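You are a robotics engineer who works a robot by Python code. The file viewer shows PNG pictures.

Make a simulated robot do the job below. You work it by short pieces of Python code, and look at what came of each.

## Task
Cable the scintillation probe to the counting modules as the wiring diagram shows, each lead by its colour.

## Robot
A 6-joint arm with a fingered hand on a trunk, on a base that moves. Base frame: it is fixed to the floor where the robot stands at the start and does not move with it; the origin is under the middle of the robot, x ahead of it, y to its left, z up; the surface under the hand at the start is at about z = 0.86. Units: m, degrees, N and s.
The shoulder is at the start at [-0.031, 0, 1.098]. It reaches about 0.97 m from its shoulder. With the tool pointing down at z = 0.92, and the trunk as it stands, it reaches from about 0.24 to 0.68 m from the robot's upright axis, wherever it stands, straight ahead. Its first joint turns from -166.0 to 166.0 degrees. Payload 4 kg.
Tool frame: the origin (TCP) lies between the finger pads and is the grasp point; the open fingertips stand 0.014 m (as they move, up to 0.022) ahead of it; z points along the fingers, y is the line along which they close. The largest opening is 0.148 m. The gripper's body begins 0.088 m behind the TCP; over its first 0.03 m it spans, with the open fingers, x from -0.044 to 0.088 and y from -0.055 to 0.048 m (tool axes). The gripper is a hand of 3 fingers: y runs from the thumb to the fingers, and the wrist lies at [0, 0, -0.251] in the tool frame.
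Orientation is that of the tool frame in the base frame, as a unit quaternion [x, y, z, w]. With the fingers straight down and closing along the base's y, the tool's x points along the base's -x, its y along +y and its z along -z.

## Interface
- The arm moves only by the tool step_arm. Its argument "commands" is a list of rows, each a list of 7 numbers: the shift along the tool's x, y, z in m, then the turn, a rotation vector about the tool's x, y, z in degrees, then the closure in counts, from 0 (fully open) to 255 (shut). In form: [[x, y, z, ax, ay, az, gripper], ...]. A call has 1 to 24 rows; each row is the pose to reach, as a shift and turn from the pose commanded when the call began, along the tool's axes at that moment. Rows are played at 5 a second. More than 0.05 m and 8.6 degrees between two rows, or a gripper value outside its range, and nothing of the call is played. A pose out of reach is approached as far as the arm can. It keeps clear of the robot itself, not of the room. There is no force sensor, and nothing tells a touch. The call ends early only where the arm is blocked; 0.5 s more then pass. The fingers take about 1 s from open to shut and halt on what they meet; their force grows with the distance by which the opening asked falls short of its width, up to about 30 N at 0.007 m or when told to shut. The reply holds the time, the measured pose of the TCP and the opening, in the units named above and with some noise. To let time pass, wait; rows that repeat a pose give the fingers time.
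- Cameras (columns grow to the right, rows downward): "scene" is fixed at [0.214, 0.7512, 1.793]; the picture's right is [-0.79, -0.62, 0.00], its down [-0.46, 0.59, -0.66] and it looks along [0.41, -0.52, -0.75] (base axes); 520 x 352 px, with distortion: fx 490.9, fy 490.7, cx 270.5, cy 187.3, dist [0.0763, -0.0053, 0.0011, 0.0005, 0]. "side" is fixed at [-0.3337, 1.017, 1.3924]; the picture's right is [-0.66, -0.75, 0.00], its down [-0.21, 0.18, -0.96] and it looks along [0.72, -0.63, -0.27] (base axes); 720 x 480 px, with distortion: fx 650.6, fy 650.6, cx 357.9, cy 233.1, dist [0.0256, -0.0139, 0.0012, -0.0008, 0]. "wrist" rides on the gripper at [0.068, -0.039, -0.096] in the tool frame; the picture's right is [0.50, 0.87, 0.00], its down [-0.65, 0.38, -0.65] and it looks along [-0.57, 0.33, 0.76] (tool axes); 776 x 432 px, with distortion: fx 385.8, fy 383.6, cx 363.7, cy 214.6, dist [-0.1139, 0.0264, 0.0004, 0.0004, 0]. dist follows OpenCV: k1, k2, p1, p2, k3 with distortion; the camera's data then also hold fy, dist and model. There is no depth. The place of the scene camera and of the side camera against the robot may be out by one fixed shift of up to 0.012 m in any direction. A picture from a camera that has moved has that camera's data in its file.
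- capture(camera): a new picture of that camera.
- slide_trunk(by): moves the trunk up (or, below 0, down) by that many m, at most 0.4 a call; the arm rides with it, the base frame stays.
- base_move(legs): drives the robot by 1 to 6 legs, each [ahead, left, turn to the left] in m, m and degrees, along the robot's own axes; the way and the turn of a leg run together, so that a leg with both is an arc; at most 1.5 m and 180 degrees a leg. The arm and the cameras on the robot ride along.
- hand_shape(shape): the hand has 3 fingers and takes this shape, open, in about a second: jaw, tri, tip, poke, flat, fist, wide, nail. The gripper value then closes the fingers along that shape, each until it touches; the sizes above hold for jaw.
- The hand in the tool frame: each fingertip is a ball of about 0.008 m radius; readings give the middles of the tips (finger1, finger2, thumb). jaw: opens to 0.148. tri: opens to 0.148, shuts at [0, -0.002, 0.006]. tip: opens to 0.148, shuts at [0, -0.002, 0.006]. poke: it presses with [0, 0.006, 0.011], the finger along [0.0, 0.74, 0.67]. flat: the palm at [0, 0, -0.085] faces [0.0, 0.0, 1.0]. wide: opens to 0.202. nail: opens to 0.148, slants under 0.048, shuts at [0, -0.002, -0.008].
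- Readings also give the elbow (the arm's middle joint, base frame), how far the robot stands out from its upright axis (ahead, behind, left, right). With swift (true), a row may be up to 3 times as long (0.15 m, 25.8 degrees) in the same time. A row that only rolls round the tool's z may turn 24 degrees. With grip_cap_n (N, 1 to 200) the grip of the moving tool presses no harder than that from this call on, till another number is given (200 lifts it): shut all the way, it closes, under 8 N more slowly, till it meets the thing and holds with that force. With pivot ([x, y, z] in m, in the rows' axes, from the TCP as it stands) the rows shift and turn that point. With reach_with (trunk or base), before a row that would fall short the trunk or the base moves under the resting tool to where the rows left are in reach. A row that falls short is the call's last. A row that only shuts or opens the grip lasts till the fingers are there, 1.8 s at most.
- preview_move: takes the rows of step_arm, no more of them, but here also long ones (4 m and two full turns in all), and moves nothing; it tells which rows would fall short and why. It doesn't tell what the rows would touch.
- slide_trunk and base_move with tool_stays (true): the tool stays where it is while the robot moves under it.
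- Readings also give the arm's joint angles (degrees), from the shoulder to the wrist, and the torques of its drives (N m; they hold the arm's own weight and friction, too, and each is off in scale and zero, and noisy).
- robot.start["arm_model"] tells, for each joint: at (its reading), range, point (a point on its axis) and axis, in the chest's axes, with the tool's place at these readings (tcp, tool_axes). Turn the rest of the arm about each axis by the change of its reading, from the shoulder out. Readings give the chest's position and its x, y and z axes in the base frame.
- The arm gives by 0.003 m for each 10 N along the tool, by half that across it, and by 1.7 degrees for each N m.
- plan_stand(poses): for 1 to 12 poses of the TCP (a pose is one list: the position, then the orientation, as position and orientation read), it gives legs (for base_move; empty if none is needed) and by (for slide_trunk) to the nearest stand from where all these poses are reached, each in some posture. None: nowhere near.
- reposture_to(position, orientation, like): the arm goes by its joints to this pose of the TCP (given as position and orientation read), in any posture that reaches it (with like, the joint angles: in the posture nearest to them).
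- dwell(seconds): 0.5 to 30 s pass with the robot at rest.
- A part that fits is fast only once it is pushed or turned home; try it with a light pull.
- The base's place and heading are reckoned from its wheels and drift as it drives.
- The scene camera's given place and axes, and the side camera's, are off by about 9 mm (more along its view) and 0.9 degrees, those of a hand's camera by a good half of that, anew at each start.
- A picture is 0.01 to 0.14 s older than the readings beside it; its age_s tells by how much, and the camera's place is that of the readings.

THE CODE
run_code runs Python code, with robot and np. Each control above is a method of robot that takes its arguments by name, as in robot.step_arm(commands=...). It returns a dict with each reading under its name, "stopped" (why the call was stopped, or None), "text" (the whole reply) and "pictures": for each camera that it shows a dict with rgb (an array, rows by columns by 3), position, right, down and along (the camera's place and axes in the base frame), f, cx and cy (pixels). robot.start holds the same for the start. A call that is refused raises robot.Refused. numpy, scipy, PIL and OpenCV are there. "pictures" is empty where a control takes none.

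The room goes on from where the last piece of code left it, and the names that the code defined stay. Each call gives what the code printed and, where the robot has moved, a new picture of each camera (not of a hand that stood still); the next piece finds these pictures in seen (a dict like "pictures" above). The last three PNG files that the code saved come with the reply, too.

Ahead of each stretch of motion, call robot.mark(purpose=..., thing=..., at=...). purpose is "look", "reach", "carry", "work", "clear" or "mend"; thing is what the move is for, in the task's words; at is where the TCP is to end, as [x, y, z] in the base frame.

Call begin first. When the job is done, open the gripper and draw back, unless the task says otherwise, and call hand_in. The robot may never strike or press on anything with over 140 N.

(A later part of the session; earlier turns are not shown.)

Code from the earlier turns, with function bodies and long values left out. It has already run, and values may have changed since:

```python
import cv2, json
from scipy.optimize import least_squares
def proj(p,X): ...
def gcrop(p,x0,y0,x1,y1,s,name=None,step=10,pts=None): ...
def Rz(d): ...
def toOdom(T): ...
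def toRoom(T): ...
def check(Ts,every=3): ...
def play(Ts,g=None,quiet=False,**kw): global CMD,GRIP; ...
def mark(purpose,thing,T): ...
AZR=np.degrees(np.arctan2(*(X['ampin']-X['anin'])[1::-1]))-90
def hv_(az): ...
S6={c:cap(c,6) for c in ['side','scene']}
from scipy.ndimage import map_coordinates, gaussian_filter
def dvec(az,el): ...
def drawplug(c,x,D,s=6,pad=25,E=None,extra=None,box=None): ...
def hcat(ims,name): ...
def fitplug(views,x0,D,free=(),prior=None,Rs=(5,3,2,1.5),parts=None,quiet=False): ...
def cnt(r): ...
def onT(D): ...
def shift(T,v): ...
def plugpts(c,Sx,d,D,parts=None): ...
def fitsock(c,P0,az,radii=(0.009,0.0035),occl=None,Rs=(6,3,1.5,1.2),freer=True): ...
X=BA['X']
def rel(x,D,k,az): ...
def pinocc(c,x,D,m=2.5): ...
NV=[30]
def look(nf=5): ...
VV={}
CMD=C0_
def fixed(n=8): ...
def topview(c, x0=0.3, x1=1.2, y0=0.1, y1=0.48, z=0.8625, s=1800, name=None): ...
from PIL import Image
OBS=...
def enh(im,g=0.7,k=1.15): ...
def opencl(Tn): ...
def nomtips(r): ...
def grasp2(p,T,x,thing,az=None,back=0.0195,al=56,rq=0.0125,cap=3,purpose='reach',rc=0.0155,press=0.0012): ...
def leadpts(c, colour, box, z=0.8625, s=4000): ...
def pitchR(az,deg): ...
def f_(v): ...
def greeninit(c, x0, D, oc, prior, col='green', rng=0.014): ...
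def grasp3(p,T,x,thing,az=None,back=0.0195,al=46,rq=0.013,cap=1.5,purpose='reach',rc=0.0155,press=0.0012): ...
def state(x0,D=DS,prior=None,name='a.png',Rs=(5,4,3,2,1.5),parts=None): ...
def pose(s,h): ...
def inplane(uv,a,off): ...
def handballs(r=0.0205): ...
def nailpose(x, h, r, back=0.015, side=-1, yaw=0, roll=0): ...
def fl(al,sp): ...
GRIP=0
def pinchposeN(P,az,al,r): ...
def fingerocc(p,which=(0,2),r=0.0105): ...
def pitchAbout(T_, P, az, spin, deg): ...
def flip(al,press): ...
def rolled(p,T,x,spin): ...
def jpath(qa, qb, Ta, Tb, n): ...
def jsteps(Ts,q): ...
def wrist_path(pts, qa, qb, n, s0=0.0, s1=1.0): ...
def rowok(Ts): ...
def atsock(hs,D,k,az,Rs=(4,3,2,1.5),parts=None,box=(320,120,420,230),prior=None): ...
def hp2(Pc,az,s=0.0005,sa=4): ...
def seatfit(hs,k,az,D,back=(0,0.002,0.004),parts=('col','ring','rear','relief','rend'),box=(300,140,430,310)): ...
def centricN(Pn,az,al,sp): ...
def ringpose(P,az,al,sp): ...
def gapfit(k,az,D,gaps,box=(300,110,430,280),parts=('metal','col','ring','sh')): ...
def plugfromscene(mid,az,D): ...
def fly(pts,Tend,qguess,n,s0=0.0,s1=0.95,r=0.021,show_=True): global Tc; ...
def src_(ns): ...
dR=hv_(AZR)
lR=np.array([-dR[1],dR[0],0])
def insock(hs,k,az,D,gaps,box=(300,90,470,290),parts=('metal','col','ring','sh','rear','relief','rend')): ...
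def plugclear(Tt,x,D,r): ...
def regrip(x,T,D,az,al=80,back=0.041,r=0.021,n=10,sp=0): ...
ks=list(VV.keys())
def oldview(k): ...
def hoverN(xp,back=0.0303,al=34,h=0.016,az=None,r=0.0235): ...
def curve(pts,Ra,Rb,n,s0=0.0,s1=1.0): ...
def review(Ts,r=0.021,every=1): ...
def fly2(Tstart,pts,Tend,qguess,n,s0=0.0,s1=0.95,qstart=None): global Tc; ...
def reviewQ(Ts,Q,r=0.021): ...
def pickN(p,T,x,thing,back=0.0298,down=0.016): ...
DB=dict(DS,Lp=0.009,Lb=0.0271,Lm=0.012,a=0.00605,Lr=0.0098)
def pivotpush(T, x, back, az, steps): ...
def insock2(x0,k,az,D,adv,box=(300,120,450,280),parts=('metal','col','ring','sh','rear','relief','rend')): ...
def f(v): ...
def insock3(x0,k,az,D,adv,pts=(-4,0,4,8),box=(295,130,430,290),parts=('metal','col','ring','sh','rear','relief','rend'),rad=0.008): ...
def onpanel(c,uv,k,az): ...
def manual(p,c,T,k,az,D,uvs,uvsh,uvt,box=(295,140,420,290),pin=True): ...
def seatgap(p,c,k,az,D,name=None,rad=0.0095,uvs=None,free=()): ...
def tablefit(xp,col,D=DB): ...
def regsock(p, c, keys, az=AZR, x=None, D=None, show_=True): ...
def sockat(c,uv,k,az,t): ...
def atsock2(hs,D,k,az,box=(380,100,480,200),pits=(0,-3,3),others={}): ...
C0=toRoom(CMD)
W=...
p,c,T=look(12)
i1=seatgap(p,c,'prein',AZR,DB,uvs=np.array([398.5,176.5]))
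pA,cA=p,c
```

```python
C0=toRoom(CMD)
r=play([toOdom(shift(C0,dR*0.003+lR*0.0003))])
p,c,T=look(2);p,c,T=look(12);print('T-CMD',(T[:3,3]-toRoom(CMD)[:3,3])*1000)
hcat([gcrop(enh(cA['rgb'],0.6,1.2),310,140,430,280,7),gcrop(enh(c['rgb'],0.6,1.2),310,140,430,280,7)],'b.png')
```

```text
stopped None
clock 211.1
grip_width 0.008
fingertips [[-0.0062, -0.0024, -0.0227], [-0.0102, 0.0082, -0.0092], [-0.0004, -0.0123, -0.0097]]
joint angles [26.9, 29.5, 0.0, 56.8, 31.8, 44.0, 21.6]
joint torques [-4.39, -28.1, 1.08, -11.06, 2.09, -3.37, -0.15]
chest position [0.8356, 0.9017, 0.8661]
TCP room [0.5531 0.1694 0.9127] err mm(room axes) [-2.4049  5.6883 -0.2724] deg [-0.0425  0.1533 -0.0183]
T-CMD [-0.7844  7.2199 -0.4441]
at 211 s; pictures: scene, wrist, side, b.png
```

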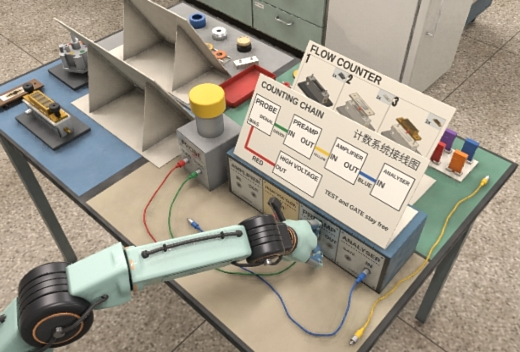

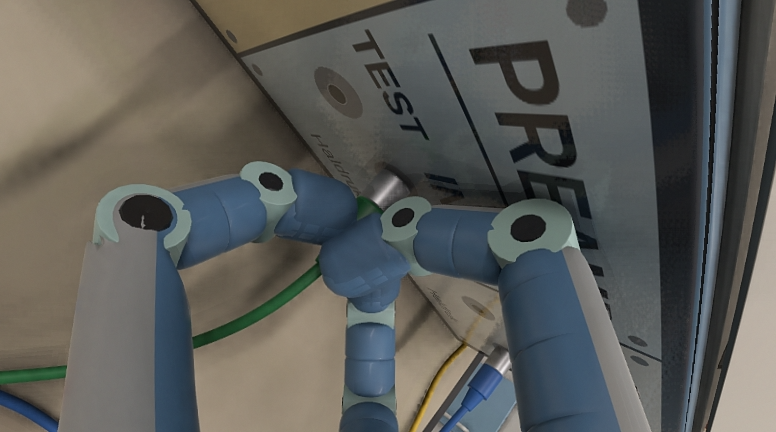

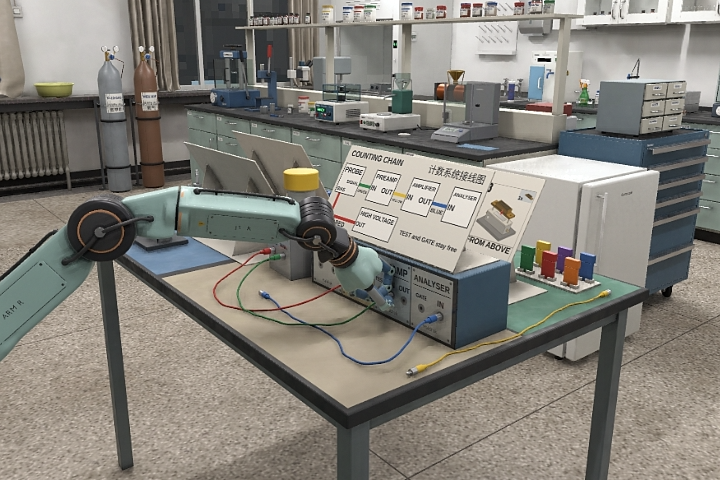

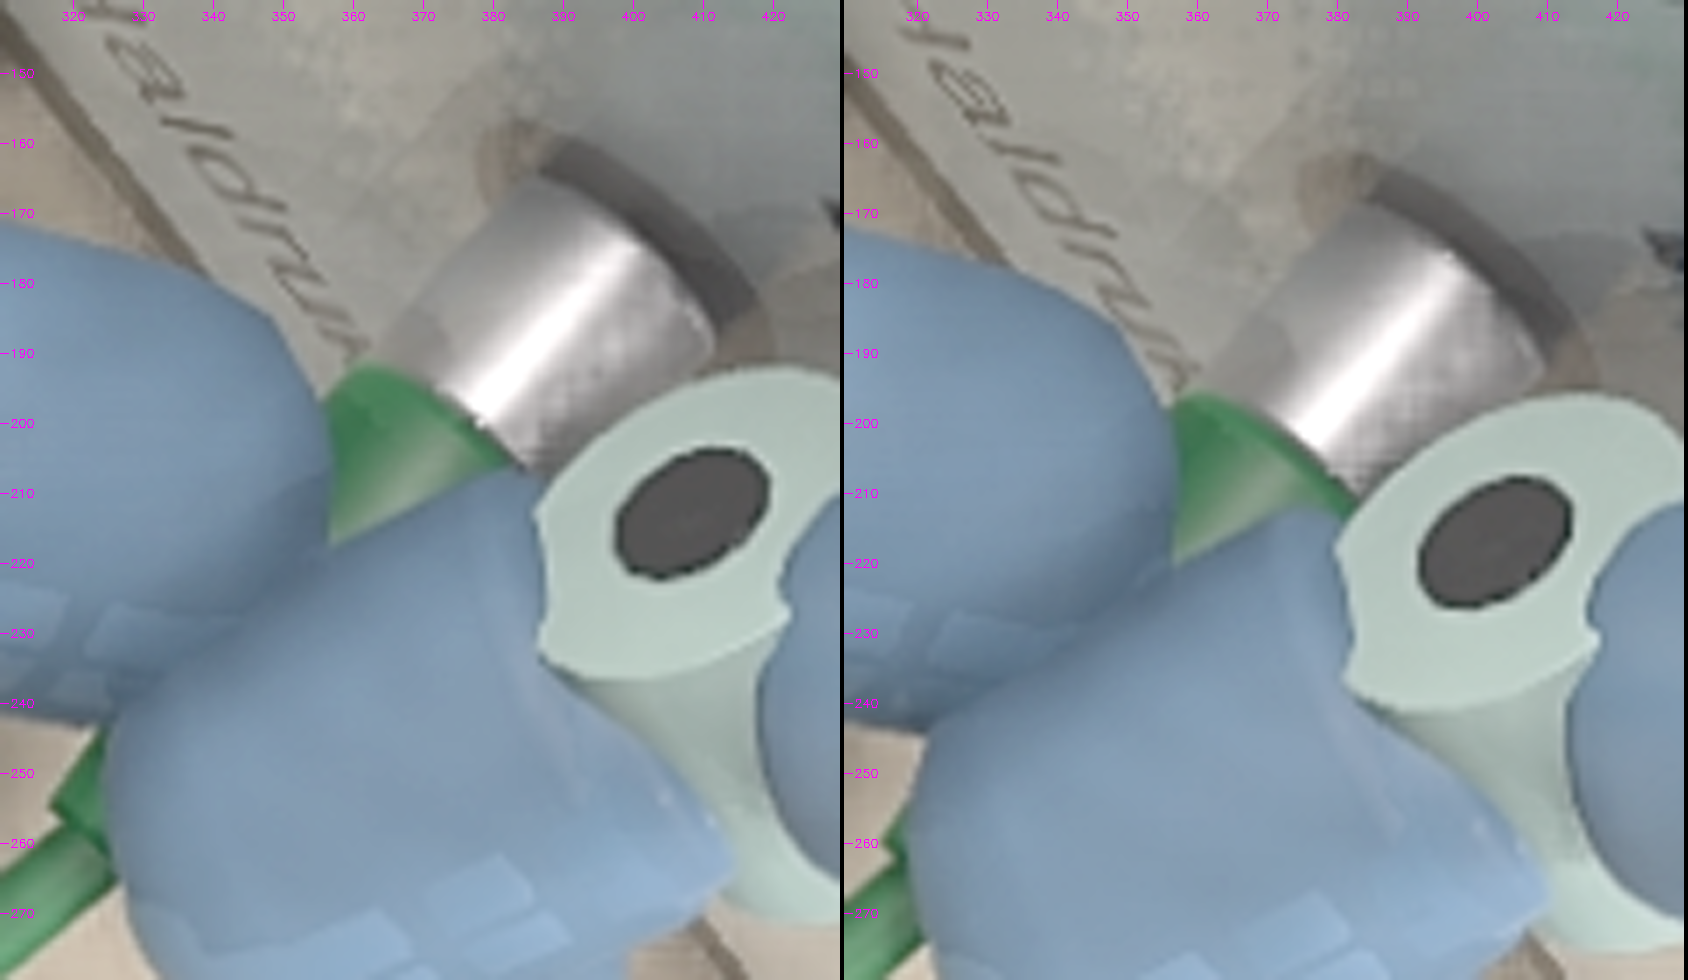

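```python
i1=seatgap(p,c,'prein',AZR,DB,uvs=np.array([395.3,182.]))
def band(c,Pc,az,D,angs=(0,),):
    # brightness along the line from the ring's outer edge to the collar, towards the camera's side
    v=c['position']-Pc;n=hv_(az);v-=n*(v@n);v/=np.linalg.norm(v);w=np.cross(n,v);g=c['rgb'].astype(float).mean(2);out=[]
    for a in angs:
        e=-(v*np.cos(np.radians(a))+w*np.sin(np.radians(a)));rr=np.arange(0.002,0.012,0.0001);uv=proj(c,Pc+rr[:,None]*e);b=map_coordinates(g,[uv[:,1],uv[:,0]],order=1);d=np.gradient(gaussian_filter(b,3))
        i=np.argmin(d[:62]);j=55+np.argmax(d[55:]);out.append((rr[i]*1e3,rr[j]*1e3))
    out=np.array(out);view=np.arccos(-(c['position']-Pc)@n/np.linalg.norm(c['position']-Pc))
    print('inner/outer radii',np.round(out,1).tolist(),'gap %.2f'%(np.median((out[:,1]-out[:,0])-(9-D['a']*1e3))/np.tan(view)))
band(cA,onpanel(cA,np.array([398.43,177.48]),'prein',AZR),AZR,DB,(-20,-10,0,10,20))
band(c,onpanel(c,np.array([395.3,182.]),'prein',AZR),AZR,DB,(-20,-10,0,10,20))
Image.fromarray(i1).save('a.png')
print(ks[-1],NV)
for k in list(VV.keys())[-60:]:
    p_,c_,T_=oldview(k)
    if int(k[1:])%2==1 and np.linalg.norm(T_[:3,3]-X['anin'])<0.045: 
        print(k,np.round(T_[:3,3],4),np.round(proj(c_,X['anin'])[0]))
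```

```text
prein gaps [0.73 0.23 1.08] view 67 [-2.4 -5.2] ring res 0.14
inner/outer radii [[2.6, 7.5], [3.2, 9.3], [7.2, 9.2], [7.1, 11.9], [3.6, 11.9]] gap 0.86
inner/outer radii [[2.5, 7.9], [2.9, 10.5], [7.3, 9.2], [7.8, 11.9], [4.4, 11.9]] gap 1.04
w127 [176]
w137 [0.4287 0.2025 0.9136] [434. 145.]
w139 [0.4215 0.194  0.9122] [411. 147.]
w141 [0.4211 0.1859 0.9148] [393. 163.]
w143 [0.4213 0.1847 0.916 ] [378. 167.]
w145 [0.4208 0.1833 0.9198] [367. 170.]
w147 [0.4223 0.1777 0.9187] [366. 184.]
w149 [0.4241 0.1715 0.9188] [362. 202.]
w151 [0.4245 0.191  0.9232] [374. 162.]
w153 [0.4227 0.1994 0.9111] [384. 143.]
w155 [0.4237 0.1967 0.9113] [384. 150.]
w157 [0.4235 0.194  0.9138] [377. 156.]
w159 [0.425  0.2053 0.9169] [375. 143.]
at 211 s; pictures: a.png
```

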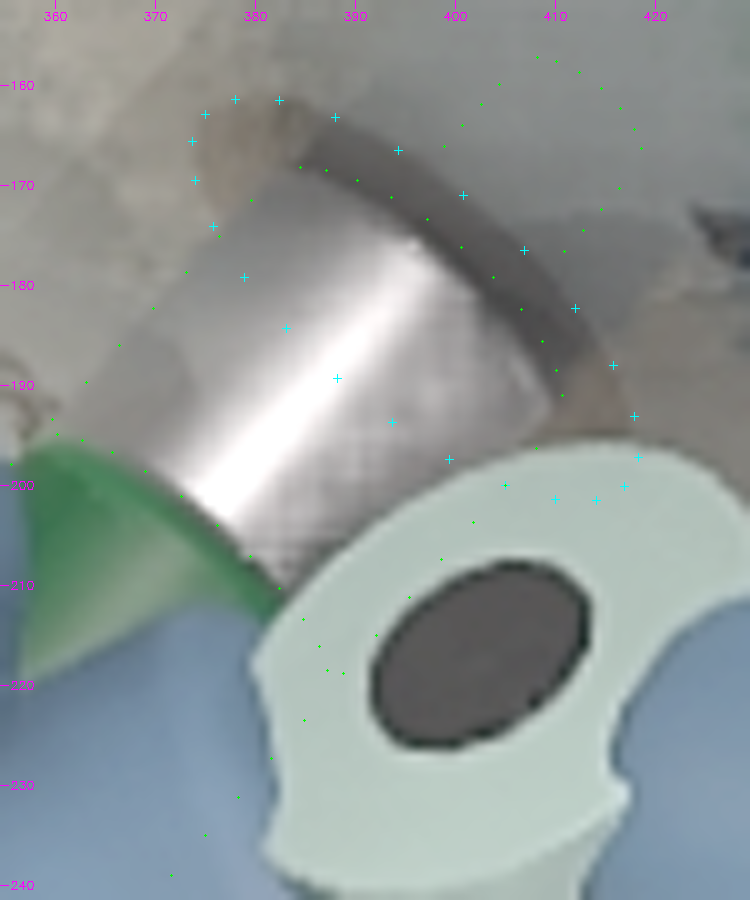

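```python
C0=toRoom(CMD);cA=c
r=play([toOdom(shift(C0,dR*0.003+[0,0,-0.001]))])
p,c,T=look(2);p,c,T=look(12);print('T-CMD',(T[:3,3]-toRoom(CMD)[:3,3])*1000)
hcat([gcrop(enh(cA['rgb'],0.6,1.2),340,150,430,240,9),gcrop(enh(c['rgb'],0.6,1.2),340,150,430,240,9)],'b.png')
```

```text
stopped None
clock 211.7
grip_width 0.007
fingertips [[-0.0083, -0.0041, -0.0242], [-0.0092, 0.0091, -0.0091], [-0.0004, -0.0123, -0.0097]]
joint angles [26.8, 29.9, 0.0, 56.2, 31.9, 43.8, 21.7]
joint torques [-4.47, -26.86, 0.99, -10.79, 2.13, -3.55, -0.17]
chest position [0.8357, 0.9021, 0.8661]
TCP room [0.5538 0.1678 0.9132] err mm(room axes) [-1.4397  7.121   1.2276] deg [-0.2777  0.2509  0.091 ]
T-CMD [-0.5756  7.2108 -0.148 ]
at 212 s; pictures: scene, wrist, side, b.png
```

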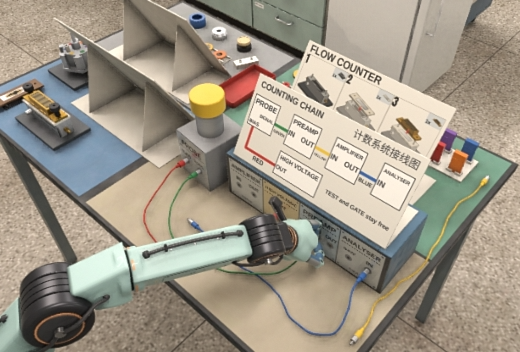

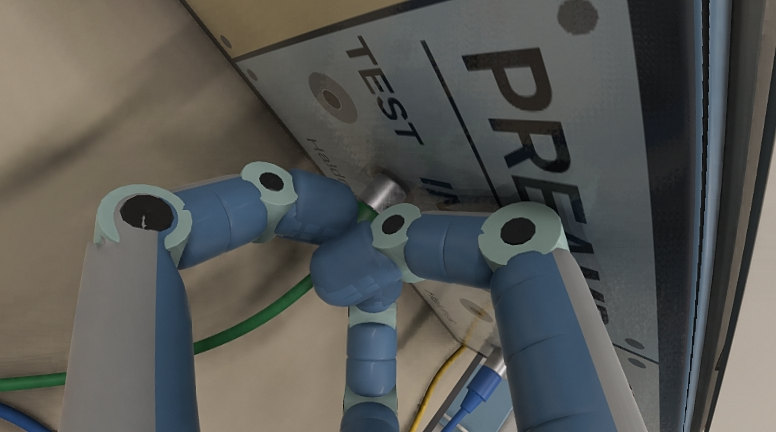

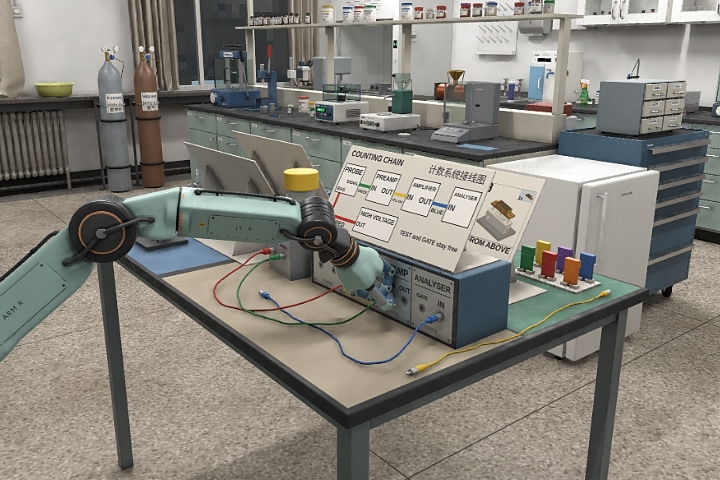

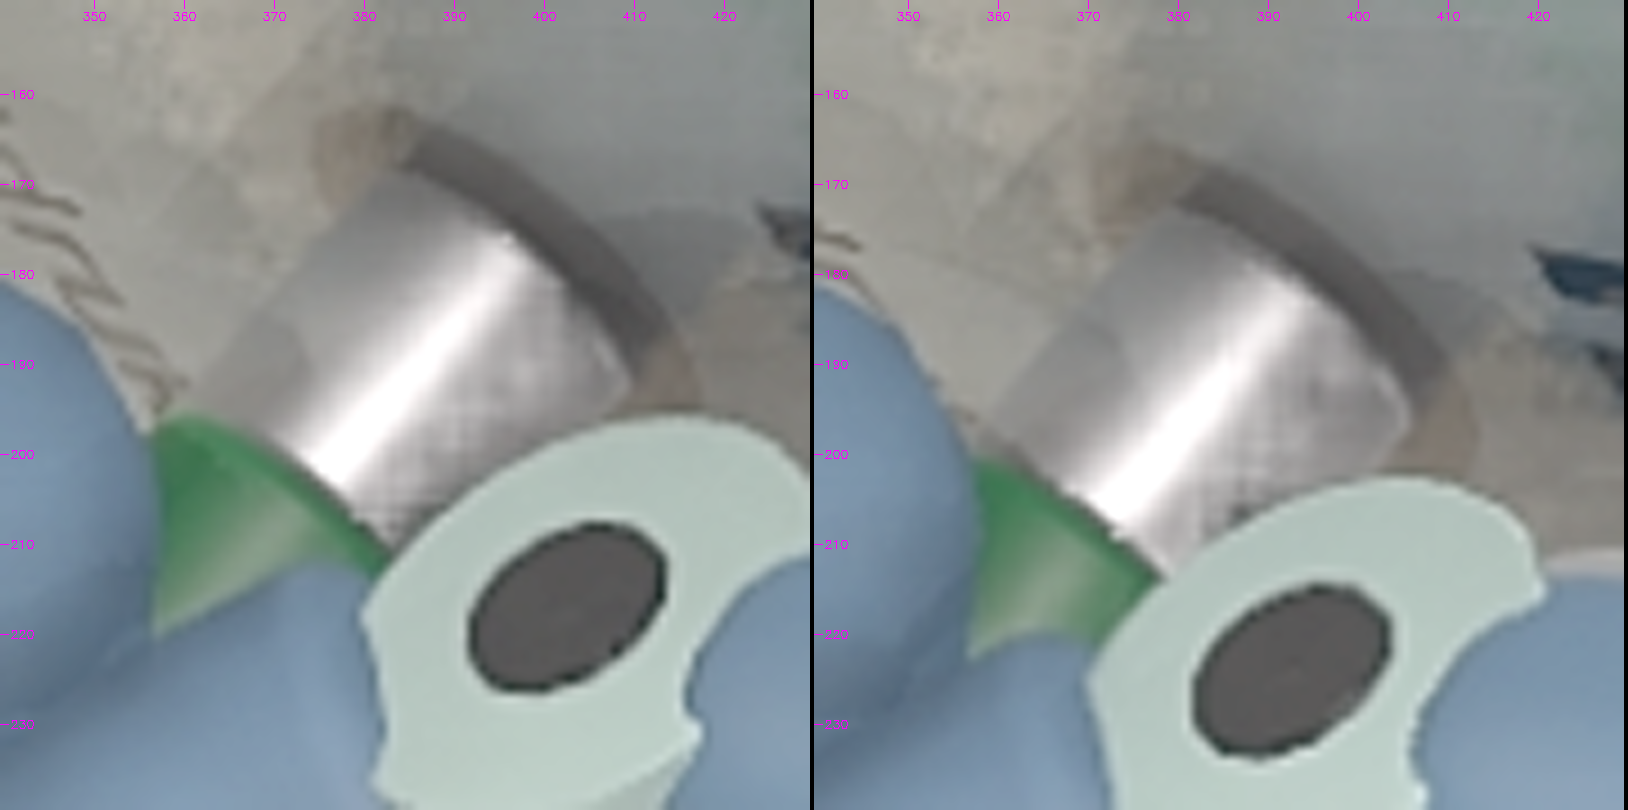

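```python
OBS['greennear']=((0.5572,0.1583),-3.5,(-0.0065,0,0.907),(0.0065,0.045,0.921))
C0=toRoom(CMD)
W=[shift(C0,-dR*s+lR*l+[0,0,z]) for s,l,z in ((0.006,-0.001,0.0007),(0.008,-0.001,0.001),(0.015,-0.001,0.002),(0.023,-0.001,0.004),(0.030,-0.001,0.008))]
mark('clear','green lead',W[-1])
r=play([toOdom(t) for t in W],[GRIP,cnt(0.0138),cnt(0.0155),cnt(0.019),cnt(0.0235)])
p,c,T=look(2);p,c,T=look(12);i1=seatgap(p,c,'prein',AZR,DB);Image.fromarray(i1).save('a.png');print(proj(c,[X['prein'],X['anin']]))
```

```text
stopped None
clock 213.2
grip_width 0.028
fingertips [[0.0179, 0.01, -0.0084], [-0.0191, 0.0116, -0.0093], [0.0007, -0.0229, -0.0085]]
joint angles [27.9, 25.5, 0.0, 62.9, 34.0, 42.6, 18.6]
joint torques [0.54, -24.82, 0.91, -6.81, 0.35, -0.43, 0.0]
chest position [0.8348, 0.9, 0.8672]
TCP room [0.5571 0.1881 0.919 ] err mm(room axes) [ 0.9792 -2.5886 -0.9724] deg [0.047  0.0953 0.0007]
prein gaps [-0.44 -0.36 -0.36] view 61 [ 2.  -2.5] ring res 0.19
[[407.6771 143.1648]
 [508.4269 323.7968]]
at 213 s; pictures: scene, wrist, side, a.png
```

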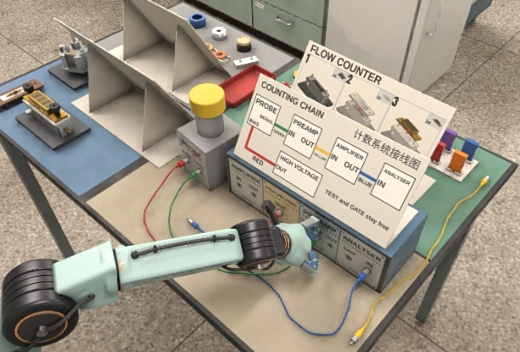

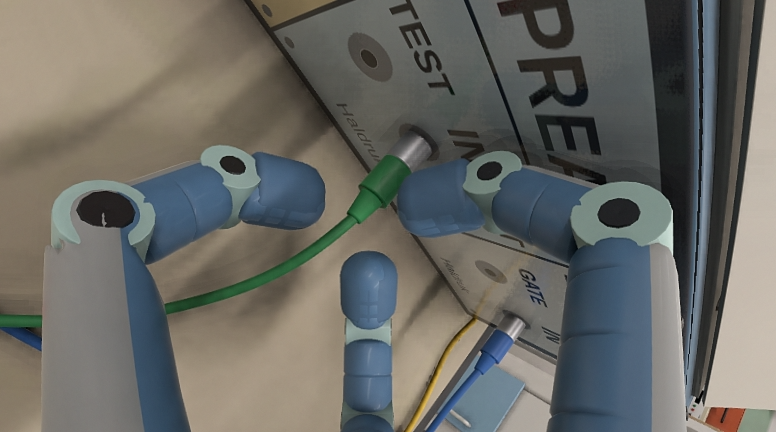

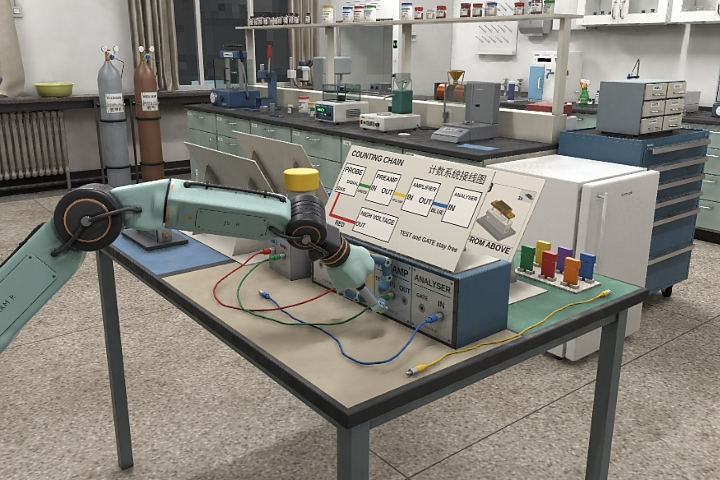

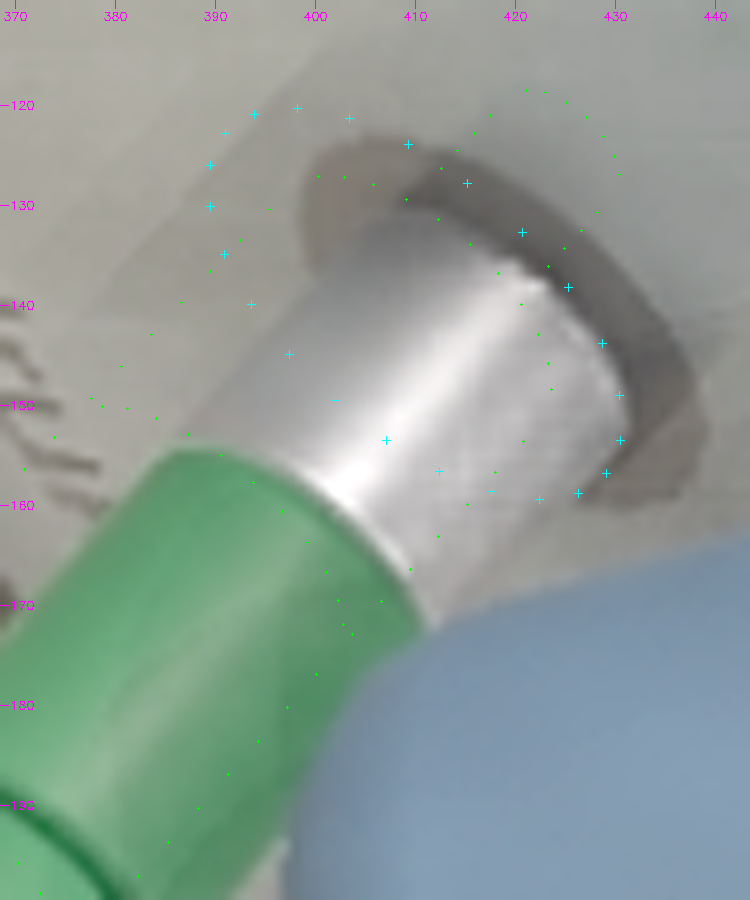

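```python
t,U=regsock(p,c,{'test':(369,56),'gate':(490,271)})
def seatgap2(p,c,k,az,D,t=np.zeros(3),uvs=None,rad=0.0095):
    Xs=X[k].copy();X[k]=Xs+t
    try: return seatgap(p,c,k,az,D,uvs=uvs,rad=rad)
    finally: X[k]=Xs
i1=seatgap2(p,c,'prein',AZR,DB,t,uvs=np.array([418.5,141.5]));i2=seatgap2(p,c,'anin',AZR,DB,t);hcat([i1,i2],'a.png')
```

```text
test [369.2717  57.7553] [-0.5757 -0.3276  8.5618] 0.06
gate [490.2791 271.5554] [-0.4571 -0.0055  8.337 ] 0.03
shift [-3.7053 -3.9697 -0.1024] res px [ 1.18 -0.67 -1.88  1.  ] sd [0.2019 0.2121 0.2926]
prein gaps [0.68 0.93 0.83] view 60 [ 0.9 -0.5] ring res 0.16
anin gaps [-0.07 -0.08 -0.07] view 72 [-0.2  1.8] ring res 0.16
at 213 s; pictures: a.png
```

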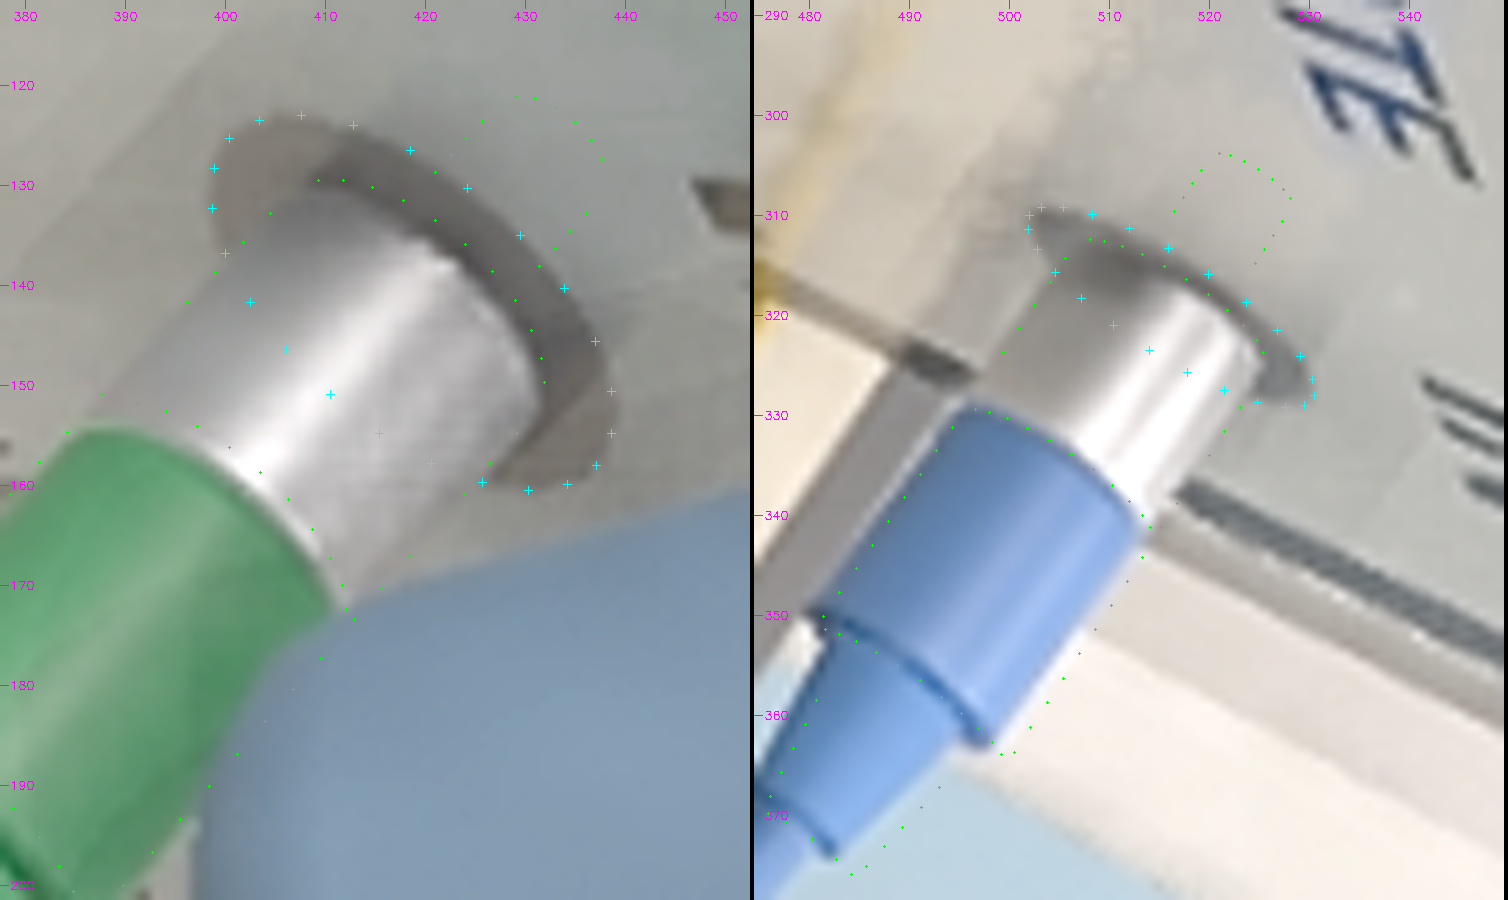

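```python
Pc=sockat(c,np.array([418.5,141.5]),'prein',AZR,t)
xs=np.r_[Pc-dR*0.0008,AZR,0]
Ts=regrip(xs,T,DB,AZR,al=78,back=0.040,n=7)[1:];rowok(Ts);check(Ts,1)
```

```text
0.00 plug 10.7 {'rack': (6.8, 56.1), 'card': (17.4, 57.9), 'greennear': (0.8, 84.5)}
0.10 plug 10.5 {'rack': (8.7, 60.4), 'card': (21.2, 63.1), 'greennear': (0.7, 83.5)}
0.26 plug 10.2 {'rack': (12.0, 67.5), 'greennear': (0.6, 82.1)}
0.42 plug 9.7 {'rack': (15.4, 74.7), 'greennear': (0.6, 80.7)}
0.58 plug 9.3 {'rack': (19.0, 82.0), 'greennear': (0.5, 79.8)}
0.74 plug 8.9 {'rack': (22.7, 88.8), 'greennear': (0.5, 78.8)}
0.90 plug 8.5 {'rack': (24.6, 94.9), 'greennear': (0.6, 78.0)}
1.00 plug 8.3 {'table': (22.5, 25.4), 'greennear': (0.9, 77.6)}
max turn 5.6 max step 0.002 rows 7
0 [0.5562 0.1921 0.9192] [28. 23. 68. 40. 38. 12.] 0.0 
1 [0.5561 0.1912 0.918 ] [29. 22. 75. 54. 32. -1.] 0.0 
2 [0.5561 0.1904 0.9168] [ 29.  21.  80.  71.  28. -18.] 0.0 
3 [0.556  0.1896 0.9157] [ 29.  20.  85.  92.  27. -38.] 0.0 
4 [0.556  0.1889 0.9146] [ 30.  21.  89. 110.  30. -57.] 0.0 
5 [0.5559 0.1883 0.9136] [ 30.  21.  92. 125.  35. -71.] 0.0 
6 [0.5559 0.1879 0.9129] [ 29.  22.  93. 131.  38. -77.] 0.0
at 213 s; pictures: none, as the robot has not moved
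```

```python
mark('reach','green lead, rear of the plug',toRoom(Ts[-1]))
r=play(Ts,cnt(0.020),grip_cap_n=10)
def ringlook(k,az,D,others,gaps=(0.0,0.001,0.002)):
    p,c,T=look(2);p,c,T=look(12);oc=fingerocc(p,r=0.0095);ce=dict(c);ce['rgb']=enh(c['rgb'],0.6,1.2)
    Pc,uv=findring(p,c,k,az,D,np.mean(gaps));rs=[]
    for kk in others:
        P_,_=findring(p,c,kk,az,None,0,Pc-X[k]);P_,uv_,xx,m=fitsock(c,P_,az,radii=(0.009,),occl=oc);rs.append(xx[2]);print(kk,uv_,xx*1000,m)
    if rs: Pc=c['position']+(Pc-c['position'])*0.00903/np.mean(rs)
    print('socket',uv,(Pc-X[k])*1000);best=[]
    for g in gaps:
        for pt in (-3,0,3):
            x,_,E=fitplug([(c,oc)],np.r_[Pc-hv_(az)*g,az,pt],D,prior=hp2(Pc,az,0.0002,2.5),Rs=(3,2,1.5),parts=NP2,quiet=True)
            best.append((int(sum(((np.abs(((proj(c,P)-e)*n).sum(1))<0.7)&ok).sum() for (t_,P),(e,n,ok) in zip(plugpts(c,x[:3],dvec(x[3],x[4]),D,NP2),E[0]))),*x))
    best.sort(reverse=True);x=np.array(best[0][1:]);print([b[0] for b in best]);rel(x,D,Pc,az);print('gap %.2f'%(-(x[:3]-Pc)@hv_(az)*1e3))
    tp=(np.array(p['tips'])@T[:3,:3].T+T[:3,3]).mean(0)-Pc;l=np.cross([0,0,1.],hv_(az));off=np.array([tp@hv_(az),tp@l,tp[2]]);print('ring centre from socket: along %.1f left %.1f up %.1f'%tuple(off*1e3),'T-CMD',(T[:3,3]-toRoom(CMD)[:3,3])*1000)
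    th=np.linspace(0,2*np.pi,24)[:,None]
    hcat([drawplug(ce,x,D,8,box=(int(uv[0])-60,int(uv[1])-30,int(uv[0])+40,int(uv[1])+100),extra=proj(c,Pc+0.009*(np.cos(th)*l+np.sin(th)*[0,0,1.])))],'a.png');return p,c,T,x,Pc,off
NP2=('metal','col','ring','sh','rear','relief','rend')
def findring(p,c,k,az,D,g,t0=np.zeros(3),rng=0.008):
    # coarse search on the panel for the dark ring, then the edge fit
    oc=fingerocc(p,r=0.0095);gr=gaussian_filter(c['rgb'].astype(float)[...,1:].mean(2),0.6);l=np.cross([0,0,1.],hv_(az));th=np.linspace(0,2*np.pi,48,endpoint=False)[:,None];e=np.cos(th)*l+np.sin(th)*[0,0,1.];best=[]
    v=c['position']-X[k];v-=hv_(az)*(v@hv_(az));v/=np.linalg.norm(v)
    if D is not None: e=e[e@v>-0.25]
    for a in np.arange(-rng,rng,0.0005):
        for b in np.arange(-rng,rng,0.0005):
            P=X[k]+t0+a*l+[0,0,b];ui=proj(c,P+0.0082*e);uo=proj(c,P+0.0098*e)
            d=map_coordinates(gr,[uo[:,1],uo[:,0]],order=1,mode='nearest')-map_coordinates(gr,[ui[:,1],ui[:,0]],order=1,mode='nearest');best.append((np.clip(d,-15,15).mean(),a,b))
    s,a,b=max(best);P=X[k]+t0+a*l+[0,0,b]
    for it in range(2):
        po=pinocc(c,np.r_[P-hv_(az)*g,az,0],D) if D is not None else (lambda q:np.zeros(len(q),bool))
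        P,uv,xx,m=fitsock(c,P,az,radii=(0.009,),occl=lambda q:po(q)|oc(q),freer=False)
    return P,uv
p,c,T,x,Pc,off=ringlook('prein',AZR,DB,('test',))
```

```text
stopped None
clock 215.0
grip_width 0.0227
fingertips [[0.0174, 0.0097, -0.0079], [-0.0173, 0.0098, -0.0073], [0.0005, -0.02, -0.007]]
joint angles [29.6, 22.5, 0.0, 92.6, 130.8, 38.3, -76.0]
joint torques [0.26, -22.48, 1.04, -6.49, 0.59, 0.77, -0.1]
chest position [0.8348, 0.9, 0.8672]
TCP room [0.5557 0.1862 0.9113] err mm(room axes) [-0.1741 -1.6897 -1.632 ] deg [ 0.1971 -0.1489  0.1322]
test [335.4854  71.1515] [0.0259 0.0198 8.7916] 0.051888627013502865
socket [386.6132 150.133 ] [-2.2093 -2.9816 -0.6138]
[79, 79, 79, 77, 77, 76, 76, 68, 58]
tip rel socket mm: depth 8.23 lateral(left+) 0.38 up 0.37 | yaw 1.78 pitch 1.61
gap 0.76
ring centre from socket: along -40.1 left 0.6 up -0.8 T-CMD [ 1.5425  0.1598 -2.0407]
at 215 s; pictures: scene, wrist, side, a.png
```

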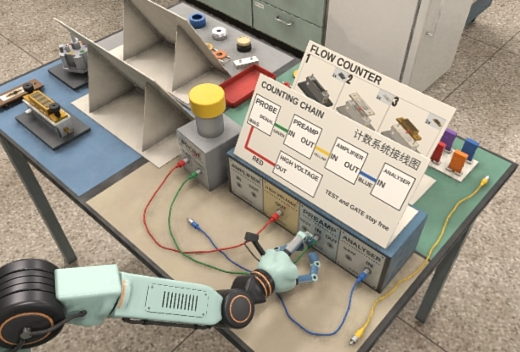

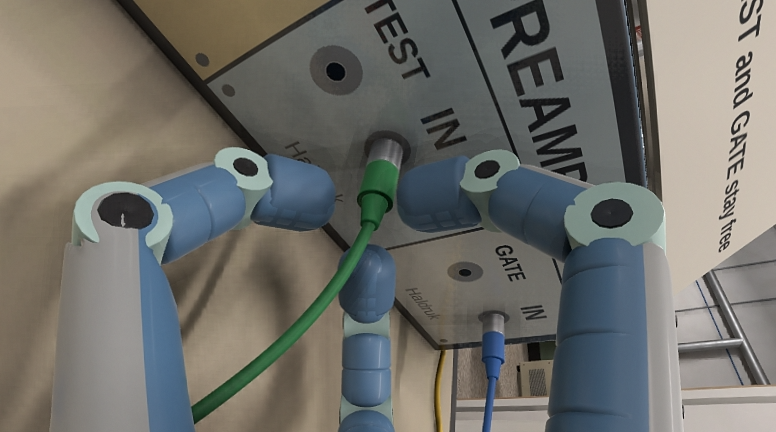

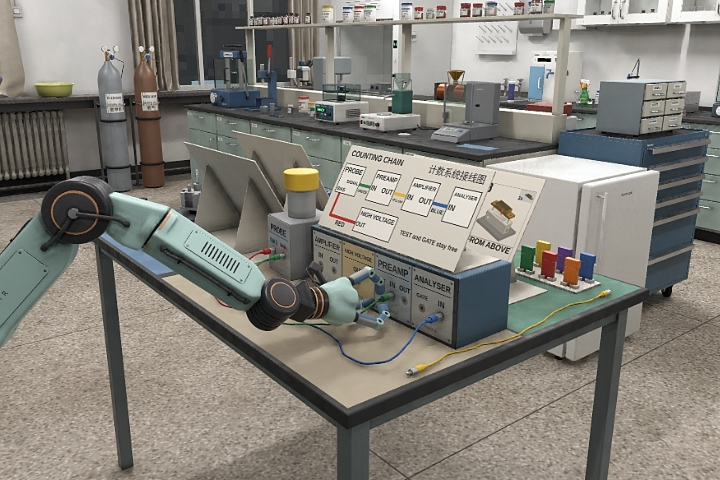

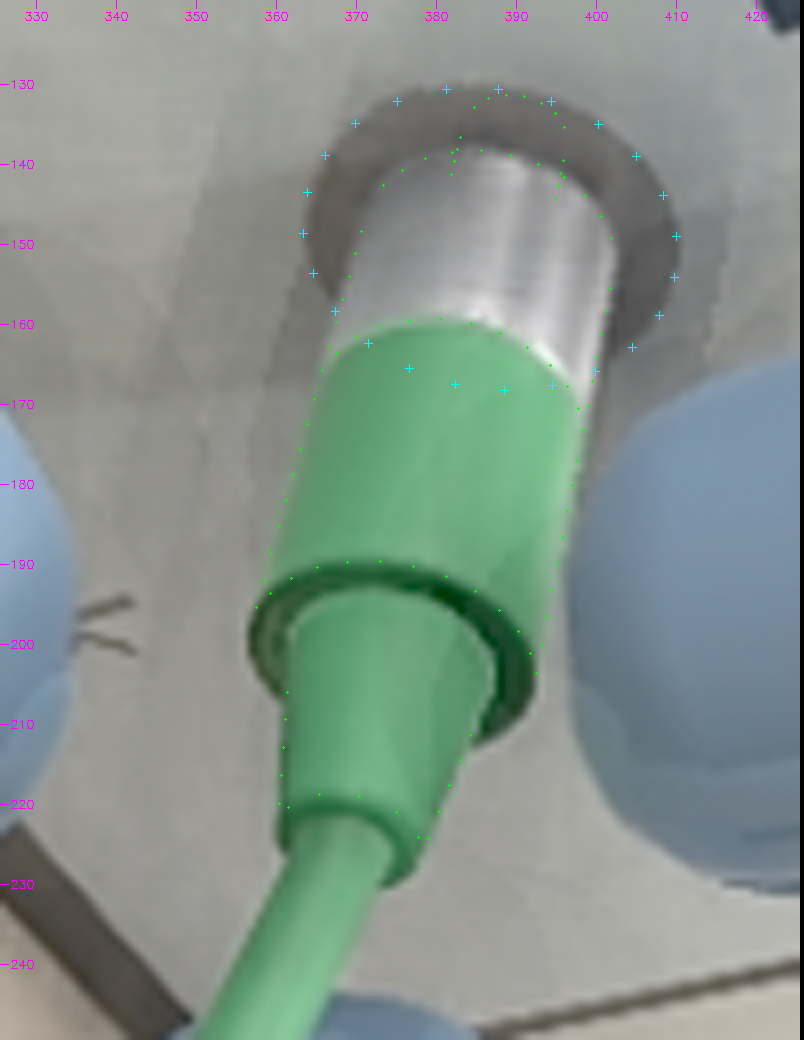

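```python
CS,CC=fixed(10)
print(type(S6),S6.keys() if isinstance(S6,dict) else None)
def patchshift(A,B,box):
    x0,y0,x1,y1=box;a=cv2.cvtColor(A,cv2.COLOR_RGB2GRAY).astype(np.float32);b=cv2.cvtColor(B,cv2.COLOR_RGB2GRAY).astype(np.float32)
    a=cv2.GaussianBlur(a,(0,0),0.7);b=cv2.GaussianBlur(b,(0,0),0.7);ys,xs=np.mgrid[y0:y1,x0:x1];ta=a[y0:y1,x0:x1];ta=(ta-ta.mean())/ta.std()
    def f(v):
        tb=map_coordinates(b,[ys+v[1],xs+v[0]],order=3);return np.ravel((tb-tb.mean())/tb.std()-ta)
    s=least_squares(f,[0.01,0.01],diff_step=None,x_scale=0.1,loss='soft_l1',f_scale=0.3,jac='3-point');return np.round(s.x,2)
for nm,ref in (('start',robot.start['pictures']),('S6',S6)):
    try:
        A=ref['scene']['rgb'];B=CC['rgb']
        print(nm,{k:patchshift(A,B,b).tolist() for k,b in dict(cardW=(365,150,410,200),cardE=(258,85,300,130),rackW=(385,225,425,280),probe=(180,85,228,150),bins=(440,140,480,180),inst=(20,85,90,140)).items()})
        A=ref['side']['rgb'];B=CS['rgb']
        print(nm,{k:patchshift(A,B,b).tolist() for k,b in dict(cardW=(450,170,540,255),cardE=(335,145,400,200),rackW=(445,265,510,345),probe=(280,165,322,225),bins=(515,240,600,290)).items()})
    except Exception as e: print(nm,e)
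for cam_ in (CC,CS):
    P=np.array([0.42,0.15,0.99]);print(proj(cam_,[P+[0,-0.003,0]])-proj(cam_,[P]))
```

```text
<class 'dict'> dict_keys(['side', 'scene'])
start {'cardW': [1.6, -1.22], 'cardE': [0.04, 0.21], 'rackW': [0.68, -0.23], 'probe': [0.21, -0.1], 'bins': [0.1, -0.05], 'inst': [0.21, -0.09]}
start {'cardW': [0.39, -0.12], 'cardE': [0.09, 0.02], 'rackW': [2.46, -0.66], 'probe': [0.17, -0.03], 'bins': [0.17, -0.03]}
S6 {'cardW': [1.43, -1.04], 'cardE': [-0.15, 0.31], 'rackW': [0.5, -0.17], 'probe': [-0.03, 0.02], 'bins': [0.0, -0.01], 'inst': [0.01, 0.0]}
S6 {'cardW': [0.22, -0.08], 'cardE': [-0.16, 0.02], 'rackW': [2.35, -0.64], 'probe': [-0.02, 0.01], 'bins': [0.0, -0.0]}
[[ 0.7559 -0.9433]]
[[ 1.083  -0.3631]]
at 215 s; pictures: none, as the robot has not moved
```

```python
Xold={k:v.copy() for k,v in X.items()}
RK=('ampin','ampout','hv','test','prein','preout','gate','anin')
def moverack(deg,piv=np.array([0.80,0.06,0])):
    global AZR,dR,lR
    for k in RK: X[k]=piv+Rz(deg)@(Xold[k]-piv)
    AZR=-93.5+deg;dR=hv_(AZR);lR=np.array([-dR[1],dR[0],0])
moverack(0.75);print({k:np.round((X[k]-Xold[k])*1000,1) for k in RK})
C0=toRoom(CMD)
W=[shift(C0,dR*s+lR*l+[0,0,z]) for s,l,z in ((0,-0.0005,0.0007),(0.0003,-0.0006,0.0008),(0.003,-0.0002,0.0008),(0.007,0.0005,0.0006),(0.010,0.001,0.0005))]
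mark('work','green lead, plug into PREAMP IN',W[-1])
cA=c
r=play([toOdom(t) for t in W],[cnt(0.013)]+[cnt(0.0085)]*4,grip_cap_n=10)
p,c,T,x,Pc,off=ringlook('prein',AZR,DB,('test',),gaps=(0,0.001))
CS2,CC2=fixed(10);print(patchshift(CS['rgb'],CS2['rgb'],(445,265,510,345)),patchshift(CC['rgb'],CC2['rgb'],(365,150,410,200)))
```

```text
{'ampin': array([-1.1,  0. ,  0. ]), 'ampout': array([-1.1, -0.6,  0. ]), 'hv': array([-1.2, -1.7,  0. ]), 'test': array([-1.2, -2.7,  0. ]), 'prein': array([-1.3, -3.2,  0. ]), 'preout': array([-1.3, -3.7,  0. ]), 'gate': array([-1.3, -4.3,  0. ]), 'anin': array([-1.4, -4.9,  0. ])}
stopped None
clock 217.3
grip_width 0.0059
fingertips [[0.009, 0.0048, -0.01], [-0.0083, 0.0045, -0.01], [0.0002, -0.0086, -0.009]]
joint angles [29.3, 22.9, 0.0, 91.6, 130.5, 37.6, -75.4]
joint torques [-3.09, -21.97, 0.97, -8.55, 0.82, 1.13, -0.08]
chest position [0.8352, 0.9013, 0.866]
TCP room [0.5542 0.1838 0.9144] err mm(room axes) [-2.167   5.8673  0.968 ] deg [ 0.0847 -0.0739  0.3689]
test [326.4804  76.7298] [ 0.0089 -0.0095  9.0367] 0.016735655667211764
socket [379.3224 154.9423] [-2.7353  0.2161 -0.3624]
[45, 45, 44, 44, 44, 42]
tip rel socket mm: depth 8.98 lateral(left+) 0.51 up 0.28 | yaw 2.12 pitch 1.11
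gap 0.01
ring centre from socket: along -40.0 left 0.5 up 2.6 T-CMD [-1.2604  8.0155  0.3654]
[0. 0.] [-0. -0.]
at 217 s; pictures: scene, wrist, side, a.png
```

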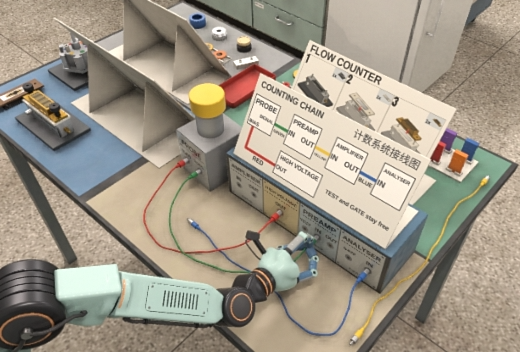

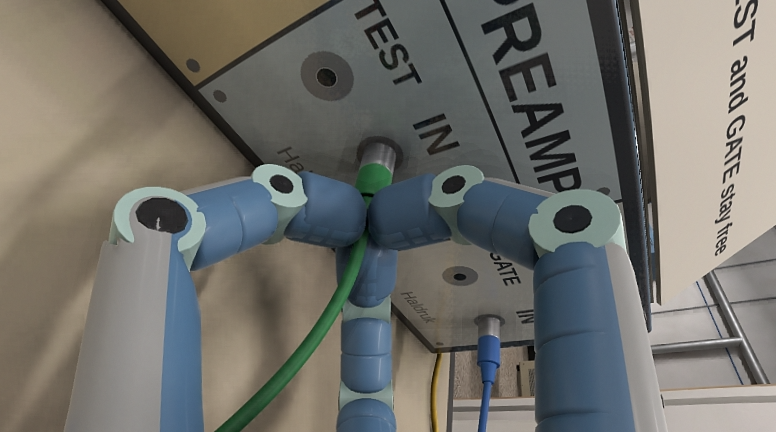

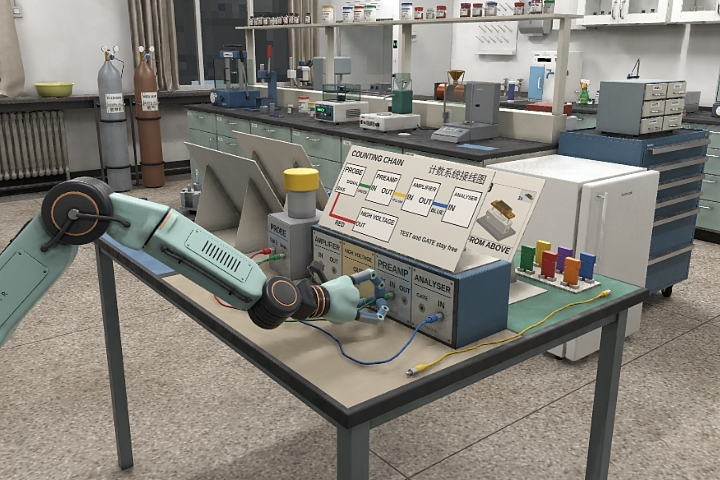

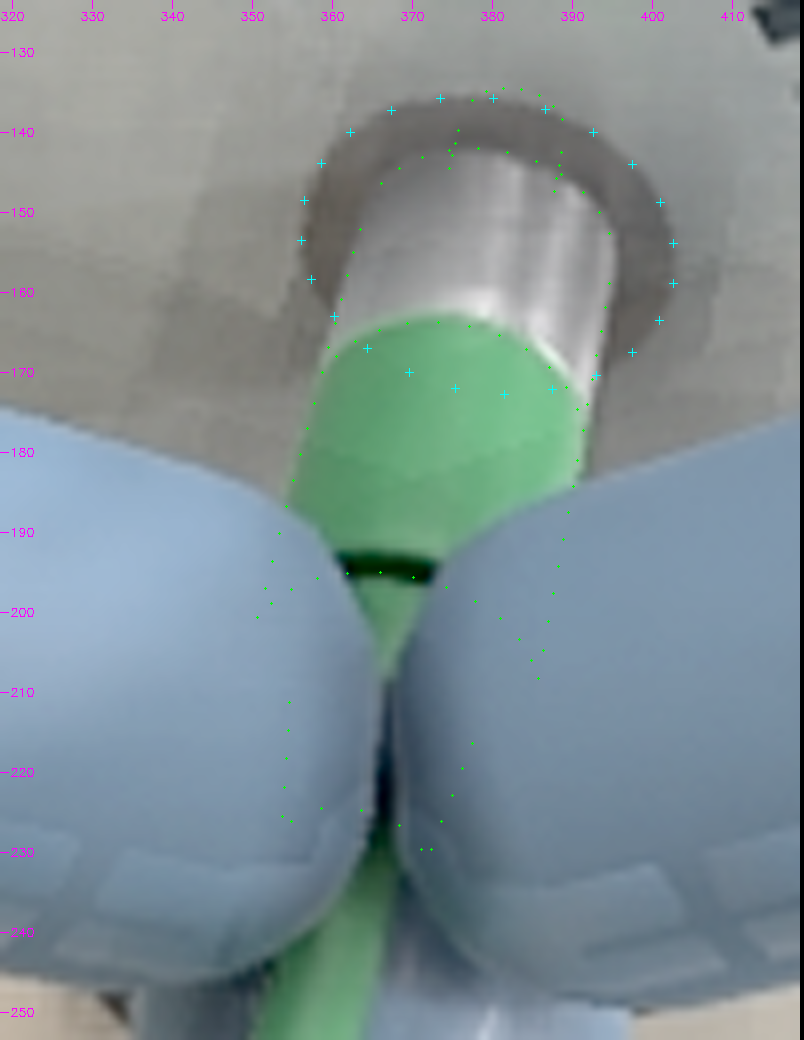

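```python
im=topview(CC2,x0=0.6,x1=1.05,y0=0.1,y1=0.45,s=3000,name='t.png')
def fixedfit(x0,D,col):
    x=x0.copy()
    for cam_ in (CC2,CS2):
        pass
    x,_,E=fitplug([(CC2,lambda q:np.zeros(len(q),bool)),(CS2,lambda q:np.zeros(len(q),bool))],x0,D,prior=onT(D),Rs=(2,1.5,1));return x
xbf=fixedfit(plugfromscene((0.8375,0.281),-5,DB),DB,'blue')
hcat([drawplug(CC2,xbf,DB,14,pad=12),drawplug(CS2,xbf,DB,14,pad=12)],'a.png')
gcrop(CS2,190,230,450,390,5,'b.png',step=20);
```

```text
fit [0.8469 0.2801 0.8655] [-3.25 -0.2 ] {} n 173 med 0.18 sd [0.25 0.21 0.19] [0.49 0.26]
at 217 s; pictures: t.png, a.png, b.png
```

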